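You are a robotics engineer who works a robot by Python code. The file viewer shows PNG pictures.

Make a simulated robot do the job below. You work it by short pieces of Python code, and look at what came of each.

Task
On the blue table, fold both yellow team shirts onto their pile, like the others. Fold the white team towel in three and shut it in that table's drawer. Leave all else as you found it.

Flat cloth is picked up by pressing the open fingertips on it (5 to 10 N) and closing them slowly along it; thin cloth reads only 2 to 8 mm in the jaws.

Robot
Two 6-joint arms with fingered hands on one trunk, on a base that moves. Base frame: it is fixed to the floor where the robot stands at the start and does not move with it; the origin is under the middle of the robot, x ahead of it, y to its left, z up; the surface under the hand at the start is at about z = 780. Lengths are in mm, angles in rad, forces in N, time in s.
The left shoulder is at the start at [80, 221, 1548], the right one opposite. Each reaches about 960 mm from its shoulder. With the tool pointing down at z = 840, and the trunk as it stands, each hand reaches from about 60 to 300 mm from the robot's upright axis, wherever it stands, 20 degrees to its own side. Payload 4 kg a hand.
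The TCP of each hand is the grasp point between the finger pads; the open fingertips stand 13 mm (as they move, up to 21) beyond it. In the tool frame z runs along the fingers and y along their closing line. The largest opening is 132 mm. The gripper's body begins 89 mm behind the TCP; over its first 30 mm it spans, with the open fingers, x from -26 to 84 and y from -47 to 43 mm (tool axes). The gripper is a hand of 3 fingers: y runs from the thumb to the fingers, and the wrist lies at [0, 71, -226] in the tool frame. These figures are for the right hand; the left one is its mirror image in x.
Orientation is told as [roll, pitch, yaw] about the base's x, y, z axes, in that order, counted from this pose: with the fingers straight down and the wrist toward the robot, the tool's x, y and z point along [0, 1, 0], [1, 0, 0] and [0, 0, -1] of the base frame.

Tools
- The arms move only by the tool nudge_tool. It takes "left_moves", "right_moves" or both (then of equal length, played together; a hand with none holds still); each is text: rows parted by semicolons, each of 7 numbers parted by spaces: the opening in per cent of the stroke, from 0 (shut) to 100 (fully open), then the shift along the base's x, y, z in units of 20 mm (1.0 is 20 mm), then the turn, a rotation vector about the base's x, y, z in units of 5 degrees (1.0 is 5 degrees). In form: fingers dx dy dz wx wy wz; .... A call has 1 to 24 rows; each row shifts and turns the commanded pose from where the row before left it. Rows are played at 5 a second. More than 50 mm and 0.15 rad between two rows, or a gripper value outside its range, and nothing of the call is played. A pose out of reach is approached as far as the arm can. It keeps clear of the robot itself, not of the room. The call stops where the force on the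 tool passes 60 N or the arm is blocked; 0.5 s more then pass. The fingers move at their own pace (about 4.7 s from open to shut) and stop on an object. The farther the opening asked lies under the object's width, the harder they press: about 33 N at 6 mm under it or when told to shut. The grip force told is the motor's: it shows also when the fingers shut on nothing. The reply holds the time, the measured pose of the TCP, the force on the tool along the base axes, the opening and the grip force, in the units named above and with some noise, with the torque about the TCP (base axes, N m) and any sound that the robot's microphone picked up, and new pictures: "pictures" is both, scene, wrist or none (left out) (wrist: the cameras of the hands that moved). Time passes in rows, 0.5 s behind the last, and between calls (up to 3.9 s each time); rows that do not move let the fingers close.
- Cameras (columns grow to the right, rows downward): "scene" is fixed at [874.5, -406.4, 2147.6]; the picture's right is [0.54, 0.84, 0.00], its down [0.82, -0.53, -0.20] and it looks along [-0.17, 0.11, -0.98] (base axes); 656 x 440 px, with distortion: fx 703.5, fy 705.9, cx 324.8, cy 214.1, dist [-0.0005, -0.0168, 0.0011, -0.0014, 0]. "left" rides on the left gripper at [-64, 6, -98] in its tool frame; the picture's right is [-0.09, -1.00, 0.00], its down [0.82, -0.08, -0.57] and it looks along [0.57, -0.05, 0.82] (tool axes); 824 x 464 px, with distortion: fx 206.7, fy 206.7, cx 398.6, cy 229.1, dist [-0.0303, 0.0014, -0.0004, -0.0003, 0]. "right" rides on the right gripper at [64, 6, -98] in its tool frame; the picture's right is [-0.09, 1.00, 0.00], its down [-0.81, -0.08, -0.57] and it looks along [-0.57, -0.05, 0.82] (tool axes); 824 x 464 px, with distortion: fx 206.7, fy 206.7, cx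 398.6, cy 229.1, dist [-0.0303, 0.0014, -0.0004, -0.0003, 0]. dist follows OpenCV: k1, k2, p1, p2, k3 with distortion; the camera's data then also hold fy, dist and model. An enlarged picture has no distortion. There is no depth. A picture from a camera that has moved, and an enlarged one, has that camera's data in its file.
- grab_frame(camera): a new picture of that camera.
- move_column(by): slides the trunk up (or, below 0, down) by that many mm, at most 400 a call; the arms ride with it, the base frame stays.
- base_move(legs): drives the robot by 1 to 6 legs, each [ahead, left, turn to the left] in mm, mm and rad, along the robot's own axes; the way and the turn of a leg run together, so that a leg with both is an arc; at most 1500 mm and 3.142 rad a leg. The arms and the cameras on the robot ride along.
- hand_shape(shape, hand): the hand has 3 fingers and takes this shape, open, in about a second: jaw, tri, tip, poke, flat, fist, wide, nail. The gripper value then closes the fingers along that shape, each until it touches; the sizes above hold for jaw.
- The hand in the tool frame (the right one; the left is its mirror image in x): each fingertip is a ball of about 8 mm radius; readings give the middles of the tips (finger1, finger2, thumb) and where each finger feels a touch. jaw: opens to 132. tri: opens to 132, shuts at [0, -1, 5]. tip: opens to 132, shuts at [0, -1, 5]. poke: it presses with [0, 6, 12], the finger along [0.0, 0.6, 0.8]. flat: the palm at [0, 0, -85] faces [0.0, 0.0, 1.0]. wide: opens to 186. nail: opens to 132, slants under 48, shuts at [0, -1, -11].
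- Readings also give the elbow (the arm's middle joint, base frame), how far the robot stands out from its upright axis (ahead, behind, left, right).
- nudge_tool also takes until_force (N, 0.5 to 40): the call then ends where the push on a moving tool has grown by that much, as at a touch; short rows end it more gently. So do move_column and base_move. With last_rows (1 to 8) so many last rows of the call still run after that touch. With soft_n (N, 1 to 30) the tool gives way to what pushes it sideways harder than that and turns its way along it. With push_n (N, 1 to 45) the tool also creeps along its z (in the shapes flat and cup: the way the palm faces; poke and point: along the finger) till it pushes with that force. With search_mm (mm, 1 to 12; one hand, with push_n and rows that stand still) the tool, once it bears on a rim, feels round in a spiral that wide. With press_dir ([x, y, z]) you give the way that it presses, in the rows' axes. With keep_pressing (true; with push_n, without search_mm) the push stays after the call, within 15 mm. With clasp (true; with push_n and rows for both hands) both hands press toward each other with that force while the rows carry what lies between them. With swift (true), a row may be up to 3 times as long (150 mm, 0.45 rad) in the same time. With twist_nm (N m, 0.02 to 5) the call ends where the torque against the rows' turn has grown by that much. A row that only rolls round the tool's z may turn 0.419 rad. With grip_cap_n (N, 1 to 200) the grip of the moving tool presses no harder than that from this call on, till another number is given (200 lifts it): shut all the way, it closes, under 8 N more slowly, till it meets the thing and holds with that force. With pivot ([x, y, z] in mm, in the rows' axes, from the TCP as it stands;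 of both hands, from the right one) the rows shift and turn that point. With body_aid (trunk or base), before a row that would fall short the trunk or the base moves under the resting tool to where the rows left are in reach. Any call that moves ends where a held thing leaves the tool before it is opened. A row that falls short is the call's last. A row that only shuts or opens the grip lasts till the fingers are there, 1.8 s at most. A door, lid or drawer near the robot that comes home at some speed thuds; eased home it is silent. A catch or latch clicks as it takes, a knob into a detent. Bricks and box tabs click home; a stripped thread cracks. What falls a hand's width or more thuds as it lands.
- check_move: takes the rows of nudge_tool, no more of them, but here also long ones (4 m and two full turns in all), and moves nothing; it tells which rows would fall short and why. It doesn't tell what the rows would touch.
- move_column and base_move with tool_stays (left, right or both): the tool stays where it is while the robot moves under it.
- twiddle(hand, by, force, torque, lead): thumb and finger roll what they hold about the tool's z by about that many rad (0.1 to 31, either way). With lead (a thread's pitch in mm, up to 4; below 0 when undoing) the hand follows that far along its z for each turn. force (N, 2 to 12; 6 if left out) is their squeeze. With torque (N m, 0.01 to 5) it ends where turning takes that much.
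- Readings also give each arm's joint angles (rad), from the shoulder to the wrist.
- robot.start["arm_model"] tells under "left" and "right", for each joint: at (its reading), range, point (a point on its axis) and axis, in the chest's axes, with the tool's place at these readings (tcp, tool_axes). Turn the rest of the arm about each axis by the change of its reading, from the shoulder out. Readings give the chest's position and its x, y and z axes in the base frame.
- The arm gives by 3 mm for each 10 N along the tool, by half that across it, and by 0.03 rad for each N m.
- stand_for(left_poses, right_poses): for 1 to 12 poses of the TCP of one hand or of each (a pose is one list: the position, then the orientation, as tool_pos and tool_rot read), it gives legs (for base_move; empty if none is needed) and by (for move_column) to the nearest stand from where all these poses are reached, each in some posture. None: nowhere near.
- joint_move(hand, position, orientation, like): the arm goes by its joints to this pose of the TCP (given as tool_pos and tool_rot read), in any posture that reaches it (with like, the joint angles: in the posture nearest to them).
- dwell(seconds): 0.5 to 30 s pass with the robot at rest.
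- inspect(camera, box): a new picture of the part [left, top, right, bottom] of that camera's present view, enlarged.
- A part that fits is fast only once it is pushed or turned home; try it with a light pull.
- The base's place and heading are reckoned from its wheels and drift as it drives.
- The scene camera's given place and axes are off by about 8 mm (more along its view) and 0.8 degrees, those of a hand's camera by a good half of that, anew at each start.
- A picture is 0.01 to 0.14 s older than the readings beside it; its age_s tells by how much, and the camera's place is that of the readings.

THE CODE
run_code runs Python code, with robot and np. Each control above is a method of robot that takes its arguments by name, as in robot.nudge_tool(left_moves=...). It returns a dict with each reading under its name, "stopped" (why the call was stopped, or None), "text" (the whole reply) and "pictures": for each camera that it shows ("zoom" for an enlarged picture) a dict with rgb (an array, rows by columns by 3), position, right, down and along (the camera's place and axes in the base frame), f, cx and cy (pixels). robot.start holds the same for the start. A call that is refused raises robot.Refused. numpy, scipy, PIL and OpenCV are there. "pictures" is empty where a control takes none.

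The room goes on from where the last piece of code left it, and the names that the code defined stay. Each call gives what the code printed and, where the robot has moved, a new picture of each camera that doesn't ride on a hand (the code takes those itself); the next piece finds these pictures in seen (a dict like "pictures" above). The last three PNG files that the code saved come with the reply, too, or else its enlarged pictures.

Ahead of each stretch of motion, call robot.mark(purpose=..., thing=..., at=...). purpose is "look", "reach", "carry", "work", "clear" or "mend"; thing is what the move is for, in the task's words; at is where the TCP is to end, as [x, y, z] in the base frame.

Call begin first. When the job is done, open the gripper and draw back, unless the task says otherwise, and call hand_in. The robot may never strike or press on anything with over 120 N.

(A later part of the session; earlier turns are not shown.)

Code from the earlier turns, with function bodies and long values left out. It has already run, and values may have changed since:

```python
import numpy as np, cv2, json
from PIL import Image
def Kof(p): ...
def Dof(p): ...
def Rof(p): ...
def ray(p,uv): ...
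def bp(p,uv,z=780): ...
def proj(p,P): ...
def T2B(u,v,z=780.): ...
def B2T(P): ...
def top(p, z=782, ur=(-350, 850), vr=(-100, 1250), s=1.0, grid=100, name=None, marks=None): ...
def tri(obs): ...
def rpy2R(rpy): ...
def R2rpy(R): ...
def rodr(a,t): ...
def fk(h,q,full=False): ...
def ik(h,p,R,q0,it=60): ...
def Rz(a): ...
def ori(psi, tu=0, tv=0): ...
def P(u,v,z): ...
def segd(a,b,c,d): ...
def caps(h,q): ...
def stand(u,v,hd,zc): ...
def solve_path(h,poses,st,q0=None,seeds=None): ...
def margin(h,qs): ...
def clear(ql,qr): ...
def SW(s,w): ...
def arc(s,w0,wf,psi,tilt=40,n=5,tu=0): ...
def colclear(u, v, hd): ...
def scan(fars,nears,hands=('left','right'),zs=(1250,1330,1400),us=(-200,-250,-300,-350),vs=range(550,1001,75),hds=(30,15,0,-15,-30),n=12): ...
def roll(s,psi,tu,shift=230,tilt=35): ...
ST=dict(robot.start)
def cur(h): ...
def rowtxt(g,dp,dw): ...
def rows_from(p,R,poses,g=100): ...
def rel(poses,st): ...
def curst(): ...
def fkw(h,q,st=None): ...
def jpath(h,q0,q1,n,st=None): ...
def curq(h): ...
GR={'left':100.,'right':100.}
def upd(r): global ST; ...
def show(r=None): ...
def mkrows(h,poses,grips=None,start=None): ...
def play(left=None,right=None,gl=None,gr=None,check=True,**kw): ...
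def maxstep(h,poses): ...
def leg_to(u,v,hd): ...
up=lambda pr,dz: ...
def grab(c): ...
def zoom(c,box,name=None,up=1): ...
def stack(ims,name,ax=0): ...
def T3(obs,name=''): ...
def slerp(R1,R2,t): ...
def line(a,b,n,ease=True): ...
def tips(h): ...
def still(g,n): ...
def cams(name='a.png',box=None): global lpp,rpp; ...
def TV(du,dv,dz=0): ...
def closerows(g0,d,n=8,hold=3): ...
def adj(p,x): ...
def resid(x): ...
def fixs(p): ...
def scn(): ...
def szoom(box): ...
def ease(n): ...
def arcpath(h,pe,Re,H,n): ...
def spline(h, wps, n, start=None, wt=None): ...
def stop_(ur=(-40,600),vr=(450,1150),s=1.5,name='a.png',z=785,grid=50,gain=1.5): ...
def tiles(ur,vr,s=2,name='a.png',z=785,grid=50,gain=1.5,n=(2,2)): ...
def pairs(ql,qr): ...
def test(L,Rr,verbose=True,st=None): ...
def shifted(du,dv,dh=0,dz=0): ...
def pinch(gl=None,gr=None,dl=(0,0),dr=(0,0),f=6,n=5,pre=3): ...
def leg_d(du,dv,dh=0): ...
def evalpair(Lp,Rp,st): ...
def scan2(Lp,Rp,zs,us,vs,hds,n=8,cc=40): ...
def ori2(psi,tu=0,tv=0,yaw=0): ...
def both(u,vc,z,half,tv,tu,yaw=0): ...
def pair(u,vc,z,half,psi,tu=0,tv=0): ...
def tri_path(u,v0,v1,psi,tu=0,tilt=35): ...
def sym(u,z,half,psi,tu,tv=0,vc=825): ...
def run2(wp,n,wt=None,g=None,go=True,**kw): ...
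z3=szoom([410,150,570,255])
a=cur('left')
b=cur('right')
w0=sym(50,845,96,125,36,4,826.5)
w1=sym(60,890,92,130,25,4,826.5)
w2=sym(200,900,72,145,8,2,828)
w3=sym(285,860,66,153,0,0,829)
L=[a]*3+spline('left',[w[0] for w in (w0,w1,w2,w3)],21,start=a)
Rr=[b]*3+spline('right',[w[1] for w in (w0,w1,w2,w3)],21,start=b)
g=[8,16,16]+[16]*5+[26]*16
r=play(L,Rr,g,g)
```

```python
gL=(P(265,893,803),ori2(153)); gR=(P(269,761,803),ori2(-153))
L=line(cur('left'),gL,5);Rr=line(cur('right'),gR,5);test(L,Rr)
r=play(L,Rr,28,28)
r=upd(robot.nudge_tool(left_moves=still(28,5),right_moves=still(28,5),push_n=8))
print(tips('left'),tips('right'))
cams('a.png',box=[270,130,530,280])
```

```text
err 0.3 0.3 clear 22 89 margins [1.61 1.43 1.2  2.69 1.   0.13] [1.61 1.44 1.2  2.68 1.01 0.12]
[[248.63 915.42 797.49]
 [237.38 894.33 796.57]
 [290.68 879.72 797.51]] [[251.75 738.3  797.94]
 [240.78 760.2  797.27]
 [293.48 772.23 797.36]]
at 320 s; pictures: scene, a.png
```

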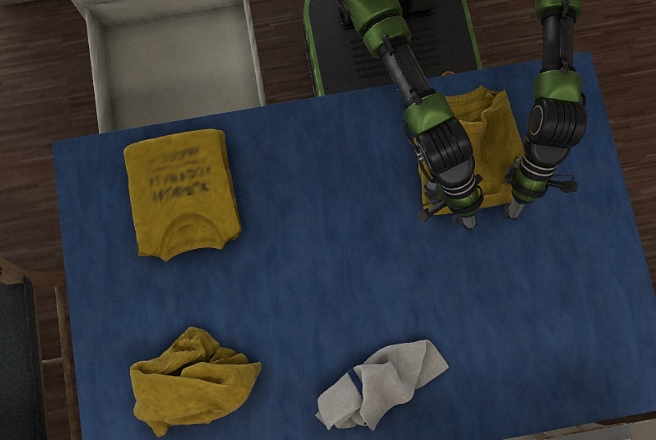

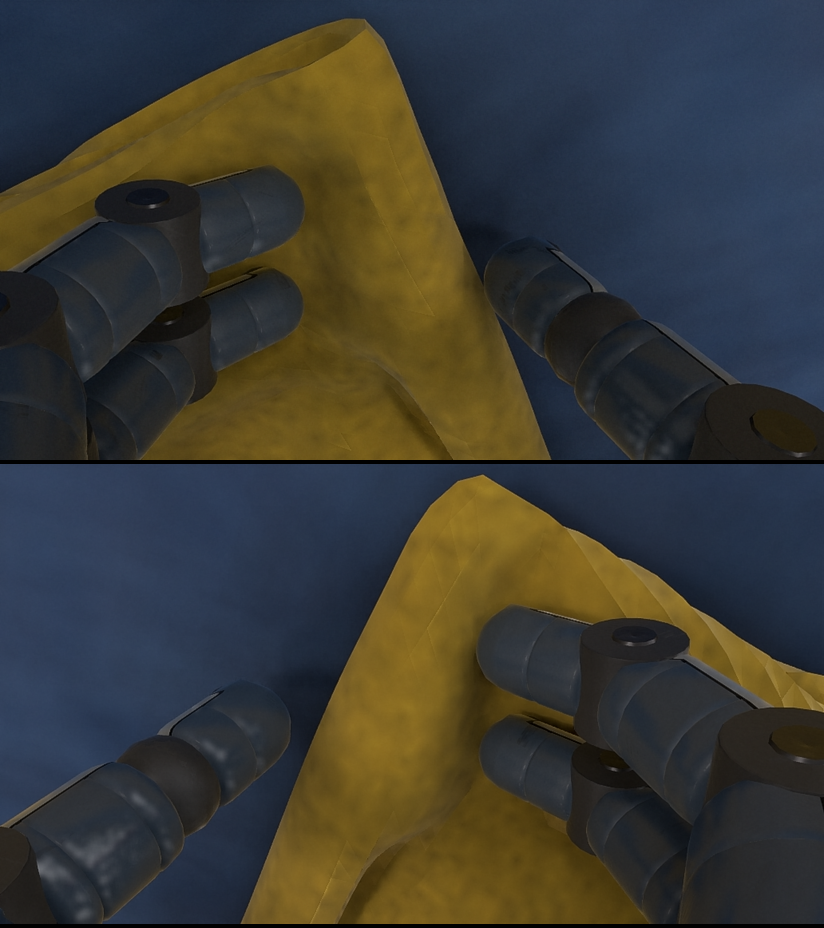

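```python
def rock(h,deg):
    # turn about the tool's x through the fingertips; deg>0 lowers the thumb
    p,R=cur(h); f=p+R@np.mean(np.array(ST[h+'_fingertips'])[:2],0)
    for sg in (1,-1):
        Q=rodr(R[:,0],sg*np.radians(deg)); p2=f+Q@(p-f)
        if (p2[2]<p[2])==(deg>0): return p2,Q@R
a=rock('left',7);b=rock('right',7)
a=(a[0]+[0,0,-1.5],a[1]);b=(b[0]+[0,0,-1.5],b[1])
L=line(cur('left'),a,3);Rr=line(cur('right'),b,3);test(L,Rr)
r=play(L,Rr,28,28);print(tips('left'),tips('right'),ST['left_force'],ST['right_force'])
r=pinch(28,28,(2,0),(2,0),f=8,pre=1,n=9); show(r)
cams('b.png',box=[270,110,530,300])
```

```text
err 0.0 0.0 clear 7 94 margins [1.59 1.46 1.11 2.71 1.05 0.1 ] [1.6  1.47 1.1  2.7  1.05 0.11]
[[248.58 915.11 797.08]
 [236.88 893.36 796.33]
 [291.73 879.42 791.14]] [[252.61 738.92 797.12]
 [241.25 760.17 796.88]
 [293.63 772.03 790.65]] [1.2, -1.4, 9.3] [1.4, 0.4, 9.3]
left T [267.  892.5 797.4] z [-0.11  0.06 -0.99] y [-0.88  0.45  0.13] F [-1.5, 1.2, 8.4] w 16.9 ff 32.6 q [-0.27  0.36  0.    1.16  0.13 -0.97  2.9 ]
right T [270.7 761.2 797.6] z [-0.11 -0.06 -0.99] y [-0.88 -0.45  0.13] F [-1.6, 0.9, 8.3] w 16.2 ff 32.6 q [-0.27  0.38  0.    1.15  0.13 -0.96  2.89]
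robot [-345.  828. 1420.] 0.1 t 324.8 stopped None
   left_mean force [-1.64, 1.24, 8.36]
   right_mean force [-1.83, 0.82, 8.69]
   left joints allow a turn about the tool's z of [1.571, 0.0]
   right joints allow a turn about the tool's z of [0.0, -1.571]
   stops so far 1
at 326 s; pictures: scene, b.png
```

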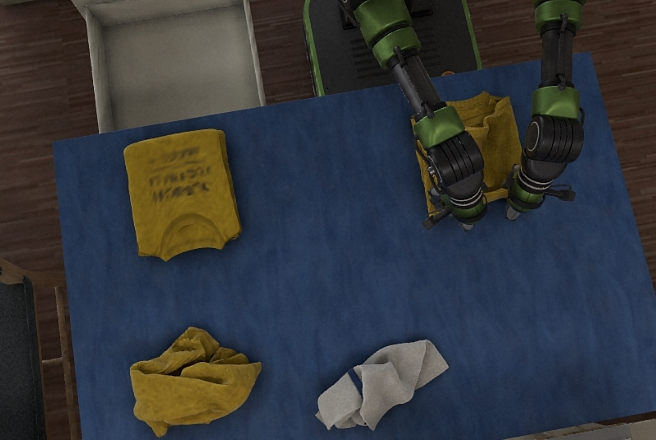

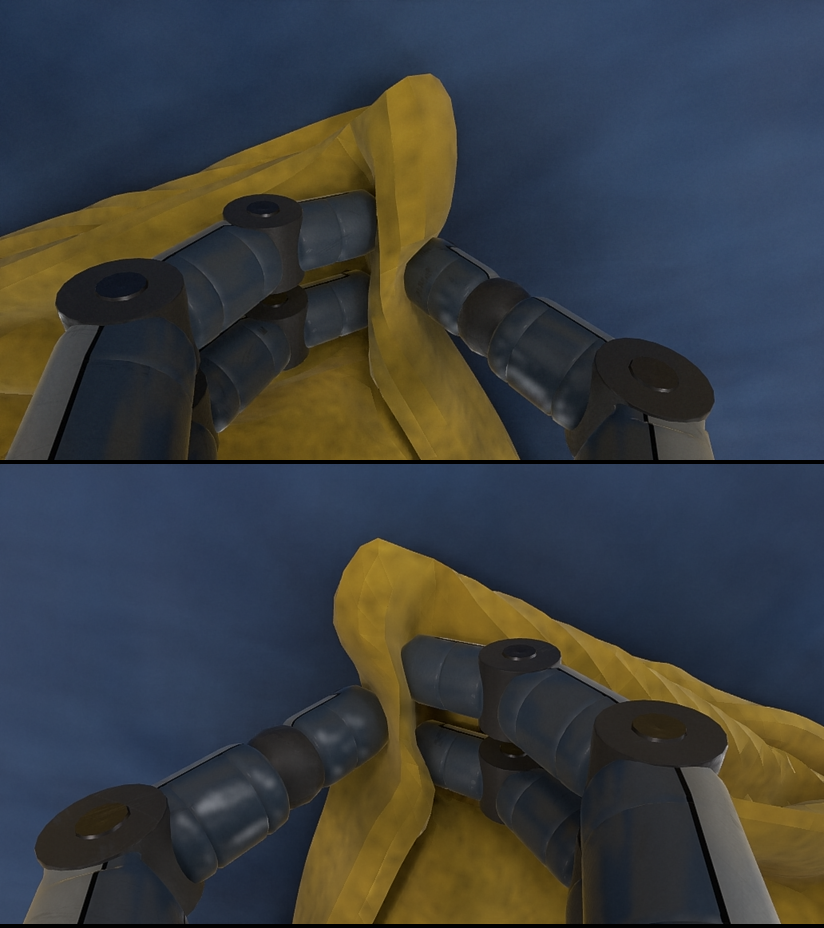

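```python
robot.mark(purpose='carry',thing='folded yellow team shirt: onto the pile',at=[float(x) for x in P(55,330,840)])
r=run2([sym(255,860,66,151,0,2,827),sym(228,970,66,149,8,4,827),sym(215,1085,66,147,16,5,827)],16)
cams()
z3=szoom([410,90,590,230]); Image.fromarray(np.clip(z3['rgb']*1.6,0,255).astype(np.uint8)).resize((1115,755),Image.BICUBIC).save('b.png')
stC=stand(-430,265,0,1420)
for w in [sym(130,1085,66,147,16,5,265),sym(295,1075,66,147,16,5,272),sym(170,945,66,147,30,5,267),sym(55,838,66,147,45,5,262),sym(10,870,70,147,45,5,262)]:
    e=evalpair([w[0]],[w[1]],stC);print(e and (e[:3],e[3].round(2)))
```

```text
err 0.3 0.3 clear 11 67 margins [1.6  1.3  0.39 2.64 0.59 0.11] [1.6  1.3  0.39 2.64 0.59 0.12]
left T [ 215.7  892.5 1081. ] z [ 0.28 -0.09 -0.96] y [-0.79  0.54 -0.28] F [0.5, -1.0, -0.5] w 15.1 ff 32.8 q [-0.26  0.18  0.    2.2   0.22 -1.41  2.86]
right T [ 215.2  760.7 1080.7] z [ 0.27  0.09 -0.96] y [-0.8  -0.54 -0.27] F [0.4, 2.4, -1.2] w 14.9 ff 32.9 q [-0.26  0.18  0.    2.19  0.21 -1.42  2.87]
robot [-345.  828. 1420.] 0.1 t 329.4 stopped None
   left joints allow a turn about the tool's z of [1.222, 0.0]
   right joints allow a turn about the tool's z of [0.0, -1.222]
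   stops so far 1
((41, 75, np.float64(0.14)), array([[-0.26,  0.21,  0.  ,  2.16,  0.22, -1.41,  2.86]]))
((41, 158, np.float64(0.26)), array([[-0.17,  0.55,  0.  ,  1.58,  0.31, -1.2 ,  2.72]]))
((41, 47, np.float64(0.39)), array([[-0.26, -0.01,  0.  ,  1.86,  0.3 , -0.69,  2.61]]))
((41, 40, np.float64(0.02)), array([[-0.45, -0.36,  0.  ,  1.73,  0.27,  0.06,  2.53]]))
((49, 39, np.float64(0.4)), array([[-0.53, -0.49,  0.  ,  1.91,  1.52,  0.1 ,  1.3 ]]))
at 330 s; pictures: scene, a.png, b.png
```

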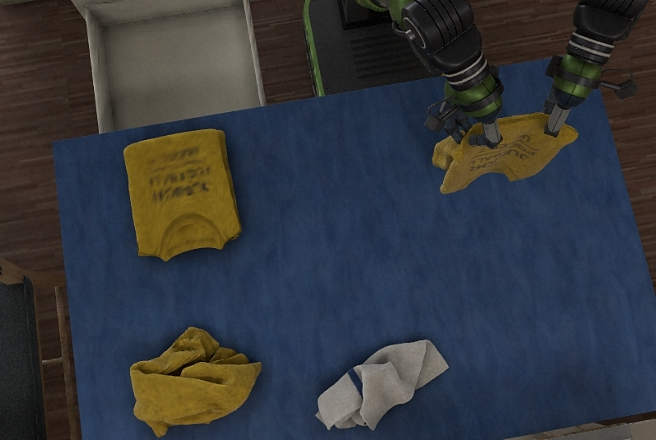

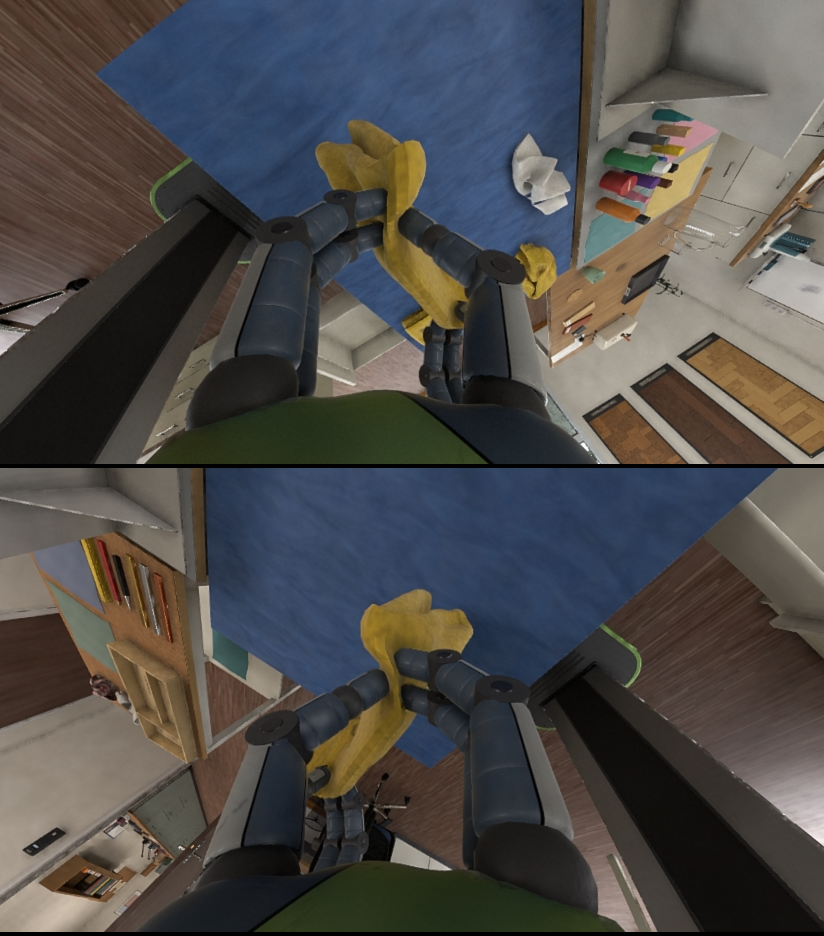

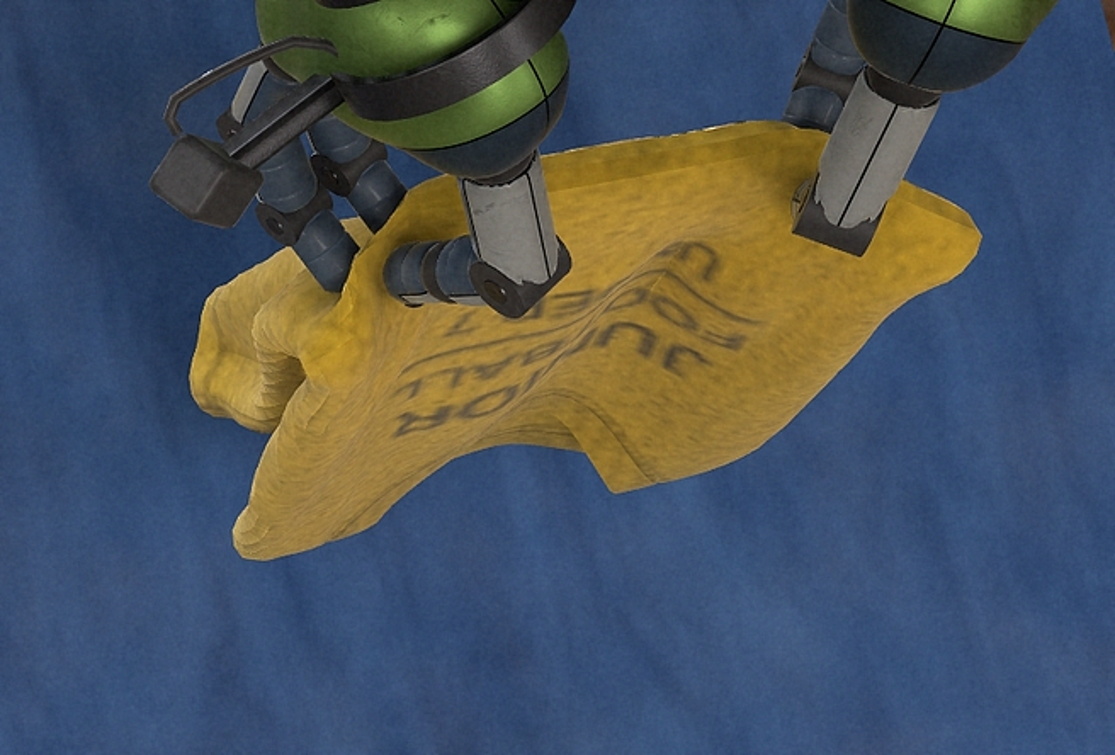

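```python
r=upd(robot.base_move(legs=[leg_to(-432,265,0)])); show(r)
cams()
def tipcheck(name='b.png'):
    p=scn(); ims=[]
    for h in('left','right'):
        pp,R=cur(h); T=pp+np.array(ST[h+'_fingertips'])@R.T; uv=proj(p,pp)[0]
        z=szoom([max(0,uv[0]-45),max(0,uv[1]-30),min(656,uv[0]+45),min(440,uv[1]+30)]); im=np.ascontiguousarray(np.clip(z['rgb']*1.6,0,255).astype(np.uint8))
        for q in proj(z,T): cv2.circle(im,(int(q[0]),int(q[1])),5,(255,0,0),2)
        ims.append(im)
    stack(ims,name,1)
stack([top(lpp,z=806,ur=(0,320),vr=(130,420),s=2.2,grid=20),top(rpp,z=806,ur=(0,320),vr=(130,420),s=2.2,grid=20)],'b.png',1)
```

```text
left T [ 128.5  317.4 1080.9] z [ 0.28 -0.09 -0.96] y [-0.79  0.55 -0.28] F [1.0, -0.8, -0.1] w 15.1 ff 33.0 q [-0.26  0.18  0.    2.2   0.22 -1.41  2.86]
right T [ 127.8  185.5 1081.4] z [ 0.27  0.09 -0.96] y [-0.8  -0.53 -0.28] F [0.8, 1.8, -1.2] w 14.9 ff 33.6 q [-0.27  0.18  0.    2.2   0.21 -1.41  2.87]
robot [-430.  252. 1420.] -0.2 t 333.9 stopped None
   stops so far 1
at 336 s; pictures: scene, a.png, b.png
```

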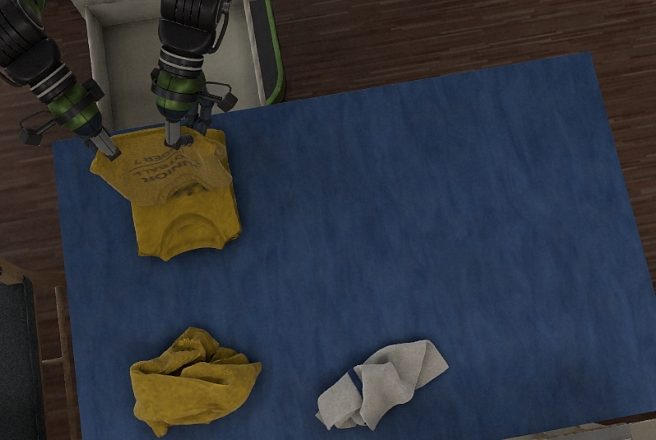

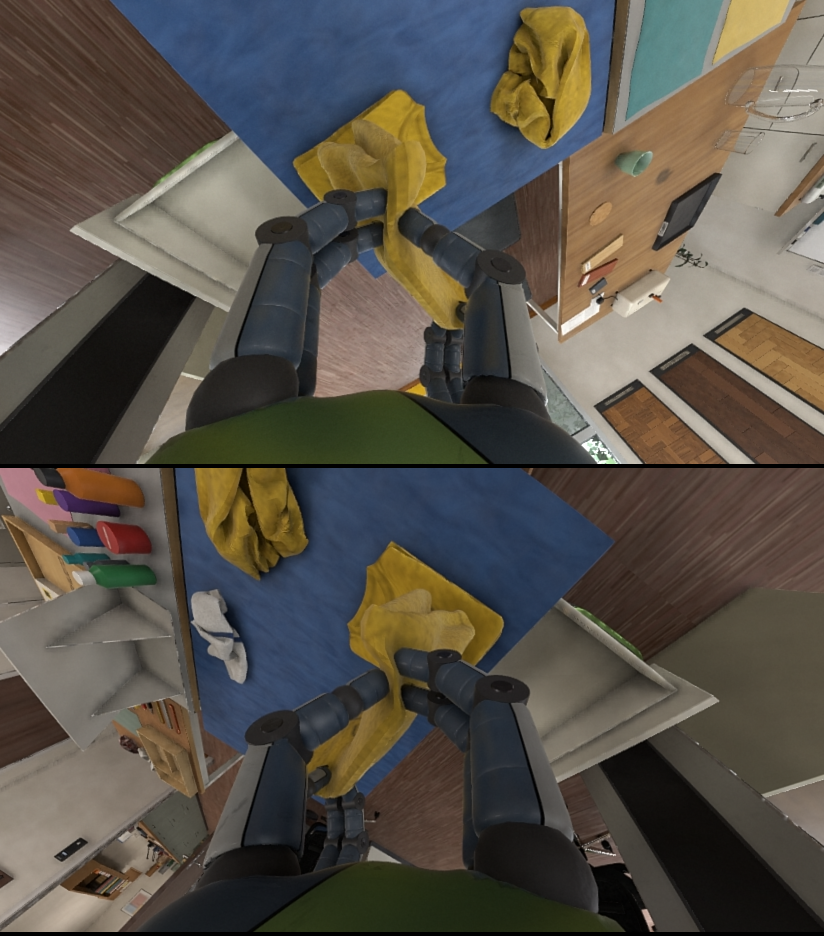

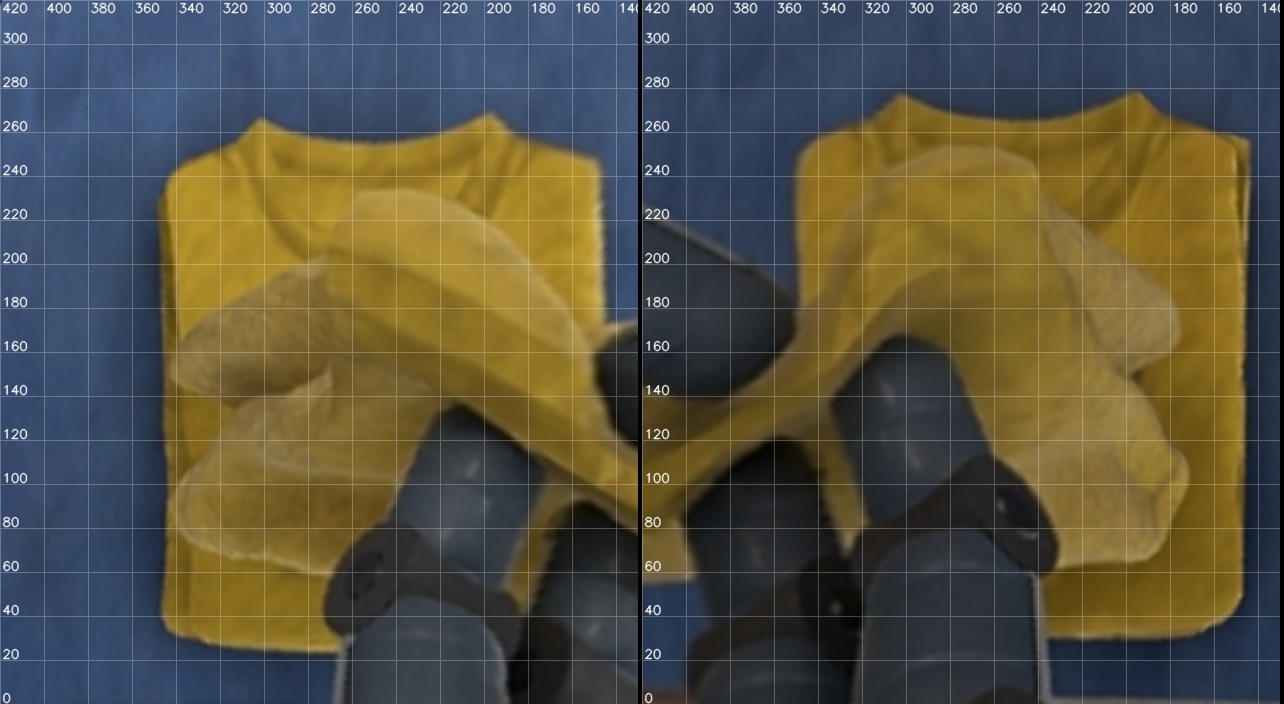

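```python
SOFF=TV(-6,-25)
r=run2([sym(250,1075,66,149,18,5,249),sym(338,1040,66,150,20,5,249),sym(338,1003,66,150,20,5,249)],12)
r=run2([sym(275,997,66,149,22,5,249),sym(190,930,66,147,27,5,248),sym(105,862,66,144,31,5,247),sym(62,842,66,142,32,5,247)],20)
cams()
_=tiles((-30,340),(90,410),2.4,'b.png',z=815)
```

```text
err 0.3 0.0 clear 41 77 margins [1.61 1.36 0.42 2.55 0.62 0.15] [1.62 1.37 0.42 2.53 0.61 0.14]
left T [ 338.6  316.  1002.5] z [ 0.34 -0.09 -0.94] y [-0.8   0.5  -0.34] F [1.0, -0.5, -0.1] w 14.9 ff 32.9 q [-0.18  0.53  0.    1.37  0.31 -0.89  2.69]
right T [ 337.4  183.7 1003.1] z [ 0.34  0.08 -0.94] y [-0.8  -0.5  -0.33] F [0.8, 1.5, -0.2] w 14.9 ff 32.6 q [-0.18  0.53  0.    1.38  0.31 -0.9   2.68]
robot [-430.  252. 1420.] -0.2 t 339.3 stopped None
   left joints allow a turn about the tool's z of [5.76, -0.175]
   right joints allow a turn about the tool's z of [0.175, -5.76]
   stops so far 1
err 0.3 0.3 clear 41 42 margins [1.49 0.85 0.73 2.5  1.08 0.29] [1.54 0.84 0.72 2.35 1.07 0.32]
left T [ 61.8 313.  843.2] z [ 0.53 -0.08 -0.84] y [-0.64  0.61 -0.46] F [2.4, -1.6, 2.1] w 14.9 ff 32.9 q [-0.38 -0.31  0.    1.84  0.35 -0.34  2.47]
right T [ 61.6 180.6 842.3] z [ 0.53  0.09 -0.84] y [-0.64 -0.61 -0.47] F [1.6, 2.3, 0.2] w 14.9 ff 33.2 q [-0.33 -0.32  0.    1.84  0.52 -0.36  2.3 ]
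robot [-430.  252. 1420.] -0.2 t 344.7 stopped None
   left joints allow a turn about the tool's z of [5.76, 0.0]
   right joints allow a turn about the tool's z of [0.0, -5.76]
   stops so far 1
at 349 s; pictures: scene, a.png, b.png
```

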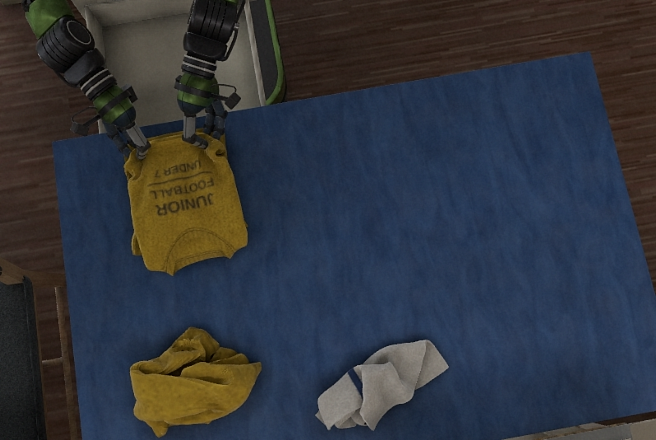

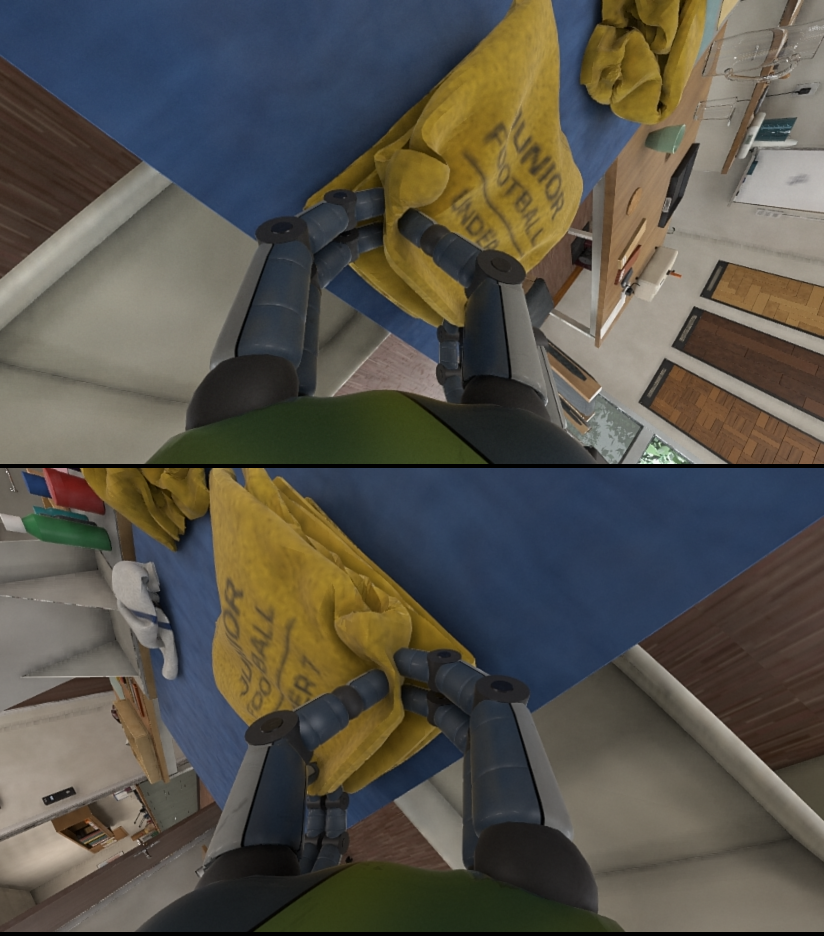

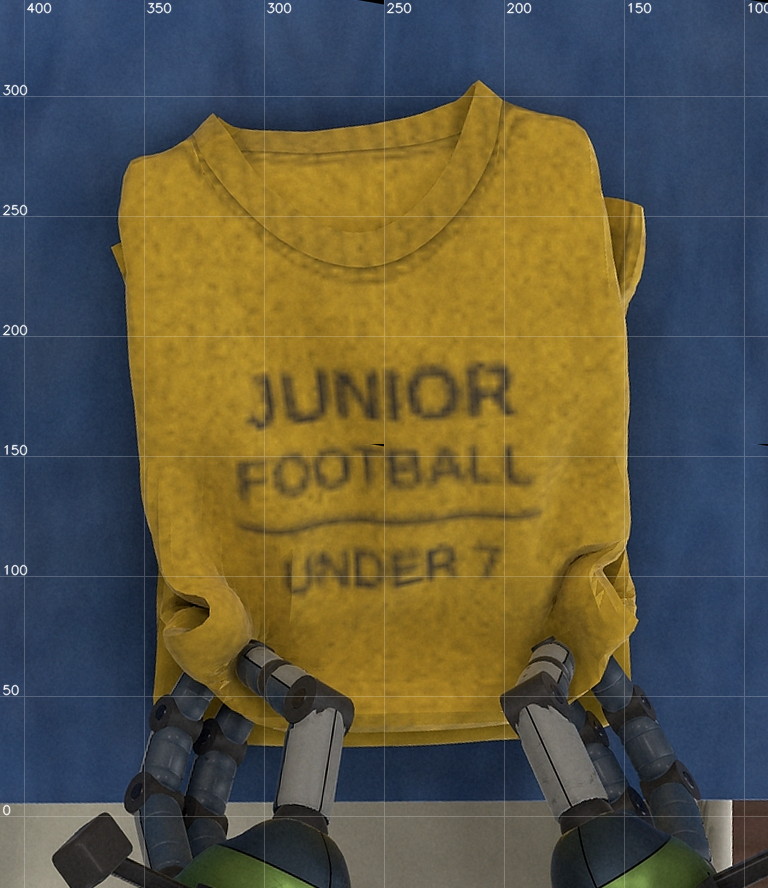

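```python
import inspect as _insp
print(cur('left'), cur('right'), GR, SOFF)
```

```text
<lambda> (pr, dz)
(array([ 397.3, -376.2,  843.2]), array([[-0.82, -0.35,  0.46],
       [-0.51,  0.81, -0.28],
       [-0.27, -0.46, -0.84]])) (array([ 345.4, -498. ,  842.3]), array([[ 0.21, -0.83,  0.52],
       [-0.94, -0.32, -0.13],
       [ 0.27, -0.47, -0.84]])) {'left': 0.0, 'right': 0.0} [-15.29 -20.67   0.  ]
at 349 s; pictures: none, as the robot has not moved
```

```python
import dis
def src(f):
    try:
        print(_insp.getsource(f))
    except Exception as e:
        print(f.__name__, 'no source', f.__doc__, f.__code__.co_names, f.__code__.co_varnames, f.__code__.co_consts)
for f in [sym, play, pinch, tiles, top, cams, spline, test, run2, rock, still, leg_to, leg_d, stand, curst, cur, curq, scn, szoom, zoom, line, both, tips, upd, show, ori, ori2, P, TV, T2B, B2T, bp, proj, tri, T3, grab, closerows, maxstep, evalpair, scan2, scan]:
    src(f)
```

```text
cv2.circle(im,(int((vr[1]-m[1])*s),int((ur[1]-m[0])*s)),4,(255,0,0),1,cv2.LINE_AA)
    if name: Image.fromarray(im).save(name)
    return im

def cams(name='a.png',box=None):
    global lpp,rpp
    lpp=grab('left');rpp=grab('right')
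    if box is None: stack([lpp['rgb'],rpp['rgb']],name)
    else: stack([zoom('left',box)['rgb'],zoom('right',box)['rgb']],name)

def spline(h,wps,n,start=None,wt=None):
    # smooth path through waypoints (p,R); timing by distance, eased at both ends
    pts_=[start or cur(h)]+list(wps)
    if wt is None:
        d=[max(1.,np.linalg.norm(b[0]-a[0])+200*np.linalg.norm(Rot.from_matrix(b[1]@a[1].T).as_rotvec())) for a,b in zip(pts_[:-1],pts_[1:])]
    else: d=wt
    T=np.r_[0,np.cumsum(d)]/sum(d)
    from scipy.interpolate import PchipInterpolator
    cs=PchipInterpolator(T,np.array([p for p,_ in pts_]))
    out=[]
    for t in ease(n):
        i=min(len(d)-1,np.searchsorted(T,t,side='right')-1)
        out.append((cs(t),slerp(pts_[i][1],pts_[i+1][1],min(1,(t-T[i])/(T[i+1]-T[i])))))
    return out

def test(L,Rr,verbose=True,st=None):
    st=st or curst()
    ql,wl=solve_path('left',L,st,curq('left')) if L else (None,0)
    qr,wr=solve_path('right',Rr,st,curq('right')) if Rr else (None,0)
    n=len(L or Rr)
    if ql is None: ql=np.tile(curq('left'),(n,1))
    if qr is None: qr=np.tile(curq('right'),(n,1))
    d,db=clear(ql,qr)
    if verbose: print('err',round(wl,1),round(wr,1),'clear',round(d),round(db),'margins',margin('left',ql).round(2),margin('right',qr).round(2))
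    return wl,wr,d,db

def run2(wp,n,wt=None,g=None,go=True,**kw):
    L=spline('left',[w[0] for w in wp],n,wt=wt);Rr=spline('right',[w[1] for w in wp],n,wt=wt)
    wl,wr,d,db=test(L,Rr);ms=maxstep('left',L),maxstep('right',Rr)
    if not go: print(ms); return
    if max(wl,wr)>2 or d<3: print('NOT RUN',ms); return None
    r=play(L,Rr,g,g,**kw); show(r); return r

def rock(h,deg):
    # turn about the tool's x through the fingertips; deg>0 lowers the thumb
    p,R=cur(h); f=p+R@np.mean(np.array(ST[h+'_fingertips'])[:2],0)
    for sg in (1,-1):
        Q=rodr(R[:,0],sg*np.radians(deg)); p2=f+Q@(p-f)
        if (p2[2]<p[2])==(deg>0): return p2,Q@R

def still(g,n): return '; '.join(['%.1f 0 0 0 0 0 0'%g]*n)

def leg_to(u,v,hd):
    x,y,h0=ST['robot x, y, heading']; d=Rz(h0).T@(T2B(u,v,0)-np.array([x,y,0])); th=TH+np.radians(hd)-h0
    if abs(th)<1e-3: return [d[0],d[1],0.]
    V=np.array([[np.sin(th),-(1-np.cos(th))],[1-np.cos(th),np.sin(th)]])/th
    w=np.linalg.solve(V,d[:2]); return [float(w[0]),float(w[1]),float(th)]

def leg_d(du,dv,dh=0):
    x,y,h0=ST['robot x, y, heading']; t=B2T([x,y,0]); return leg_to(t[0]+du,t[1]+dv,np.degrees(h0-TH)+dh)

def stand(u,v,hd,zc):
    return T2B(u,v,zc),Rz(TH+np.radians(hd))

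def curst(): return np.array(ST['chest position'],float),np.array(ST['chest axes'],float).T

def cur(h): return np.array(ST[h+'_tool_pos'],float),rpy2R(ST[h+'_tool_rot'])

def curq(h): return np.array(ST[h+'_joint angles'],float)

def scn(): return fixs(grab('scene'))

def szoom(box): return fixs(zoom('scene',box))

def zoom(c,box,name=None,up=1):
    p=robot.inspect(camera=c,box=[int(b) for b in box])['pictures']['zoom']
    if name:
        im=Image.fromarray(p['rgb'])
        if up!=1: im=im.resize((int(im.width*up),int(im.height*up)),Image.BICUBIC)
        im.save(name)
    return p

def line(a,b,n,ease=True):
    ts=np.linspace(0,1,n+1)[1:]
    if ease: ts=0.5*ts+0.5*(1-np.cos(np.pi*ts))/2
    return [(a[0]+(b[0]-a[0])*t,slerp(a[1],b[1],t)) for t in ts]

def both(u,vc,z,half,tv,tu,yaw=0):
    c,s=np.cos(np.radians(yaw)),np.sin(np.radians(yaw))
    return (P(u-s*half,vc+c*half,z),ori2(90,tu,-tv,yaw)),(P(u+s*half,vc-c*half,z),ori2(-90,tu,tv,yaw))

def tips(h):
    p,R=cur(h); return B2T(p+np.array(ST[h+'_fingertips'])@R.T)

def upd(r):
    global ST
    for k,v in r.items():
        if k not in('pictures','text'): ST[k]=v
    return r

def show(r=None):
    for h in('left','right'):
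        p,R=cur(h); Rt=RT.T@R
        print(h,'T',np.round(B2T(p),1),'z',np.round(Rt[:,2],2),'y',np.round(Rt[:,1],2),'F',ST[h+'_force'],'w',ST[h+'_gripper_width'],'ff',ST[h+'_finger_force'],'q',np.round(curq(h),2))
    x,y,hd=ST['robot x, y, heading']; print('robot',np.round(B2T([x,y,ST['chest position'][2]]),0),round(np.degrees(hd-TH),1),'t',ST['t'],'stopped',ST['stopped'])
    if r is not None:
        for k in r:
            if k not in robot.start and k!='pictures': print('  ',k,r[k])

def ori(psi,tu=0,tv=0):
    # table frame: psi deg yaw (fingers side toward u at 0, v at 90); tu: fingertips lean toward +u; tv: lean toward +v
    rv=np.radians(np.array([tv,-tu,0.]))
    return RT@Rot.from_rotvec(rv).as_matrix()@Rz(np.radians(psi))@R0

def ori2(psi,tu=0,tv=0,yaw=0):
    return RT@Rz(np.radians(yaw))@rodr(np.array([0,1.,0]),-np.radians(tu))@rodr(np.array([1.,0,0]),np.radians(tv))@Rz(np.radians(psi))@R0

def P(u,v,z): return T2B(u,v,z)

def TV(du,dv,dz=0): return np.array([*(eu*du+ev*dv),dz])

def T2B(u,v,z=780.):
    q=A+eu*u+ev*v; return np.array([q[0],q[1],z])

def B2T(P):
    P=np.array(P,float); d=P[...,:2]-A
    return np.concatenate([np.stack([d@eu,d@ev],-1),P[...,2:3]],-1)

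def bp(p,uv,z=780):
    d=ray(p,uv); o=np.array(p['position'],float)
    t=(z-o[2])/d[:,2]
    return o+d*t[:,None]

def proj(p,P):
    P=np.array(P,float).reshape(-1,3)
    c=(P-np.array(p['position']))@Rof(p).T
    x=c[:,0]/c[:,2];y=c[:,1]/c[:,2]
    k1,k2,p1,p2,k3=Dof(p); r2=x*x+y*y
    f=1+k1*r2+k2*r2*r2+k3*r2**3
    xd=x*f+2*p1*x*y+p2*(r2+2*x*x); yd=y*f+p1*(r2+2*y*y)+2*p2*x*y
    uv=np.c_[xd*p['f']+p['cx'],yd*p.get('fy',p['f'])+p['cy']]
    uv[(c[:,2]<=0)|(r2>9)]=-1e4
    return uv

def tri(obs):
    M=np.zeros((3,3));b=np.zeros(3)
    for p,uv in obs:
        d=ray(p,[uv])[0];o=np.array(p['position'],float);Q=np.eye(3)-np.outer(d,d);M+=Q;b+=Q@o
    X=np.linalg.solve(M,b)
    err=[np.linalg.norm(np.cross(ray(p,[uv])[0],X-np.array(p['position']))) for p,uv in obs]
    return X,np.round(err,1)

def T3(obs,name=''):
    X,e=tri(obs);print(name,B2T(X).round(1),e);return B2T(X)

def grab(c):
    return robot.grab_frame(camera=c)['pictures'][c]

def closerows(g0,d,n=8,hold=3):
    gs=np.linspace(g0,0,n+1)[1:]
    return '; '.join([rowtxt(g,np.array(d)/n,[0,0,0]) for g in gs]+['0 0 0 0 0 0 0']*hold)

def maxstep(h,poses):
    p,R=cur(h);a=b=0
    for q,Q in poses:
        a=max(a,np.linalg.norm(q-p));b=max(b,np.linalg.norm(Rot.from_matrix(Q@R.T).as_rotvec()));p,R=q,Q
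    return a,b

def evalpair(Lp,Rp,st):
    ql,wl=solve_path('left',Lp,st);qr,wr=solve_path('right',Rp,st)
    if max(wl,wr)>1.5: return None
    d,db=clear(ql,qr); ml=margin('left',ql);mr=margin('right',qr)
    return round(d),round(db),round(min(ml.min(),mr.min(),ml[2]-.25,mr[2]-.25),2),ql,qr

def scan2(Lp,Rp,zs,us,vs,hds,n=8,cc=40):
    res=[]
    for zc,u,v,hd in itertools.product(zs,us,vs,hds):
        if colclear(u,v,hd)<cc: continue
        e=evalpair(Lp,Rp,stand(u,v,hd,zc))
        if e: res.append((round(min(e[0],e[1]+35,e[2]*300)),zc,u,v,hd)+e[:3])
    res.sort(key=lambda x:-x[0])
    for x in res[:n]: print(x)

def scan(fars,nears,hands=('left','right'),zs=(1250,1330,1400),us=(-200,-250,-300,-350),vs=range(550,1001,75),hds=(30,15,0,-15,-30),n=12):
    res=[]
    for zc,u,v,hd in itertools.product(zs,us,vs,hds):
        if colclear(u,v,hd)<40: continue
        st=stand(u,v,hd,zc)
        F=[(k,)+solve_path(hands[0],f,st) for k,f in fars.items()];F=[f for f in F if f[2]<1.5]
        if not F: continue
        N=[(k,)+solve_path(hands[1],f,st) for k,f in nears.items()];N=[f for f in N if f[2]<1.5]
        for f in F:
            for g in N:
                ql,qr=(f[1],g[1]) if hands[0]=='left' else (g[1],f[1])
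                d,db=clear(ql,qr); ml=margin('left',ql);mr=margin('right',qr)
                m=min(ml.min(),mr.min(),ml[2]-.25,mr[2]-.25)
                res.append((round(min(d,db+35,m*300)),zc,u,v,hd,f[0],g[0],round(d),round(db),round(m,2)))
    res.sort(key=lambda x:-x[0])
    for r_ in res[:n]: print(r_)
at 349 s; pictures: none, as the robot has not moved
```

```python
tiles((-60,380),(40,480),s=2,name='a.png',z=820,grid=50,n=(1,1))
cams('b.png')
tiles((-380,760),(-50,1180),s=0.8,name='c.png',z=785,grid=100,n=(2,2))
```

```text
at 359 s; pictures: a.png, b.png, c.png
```

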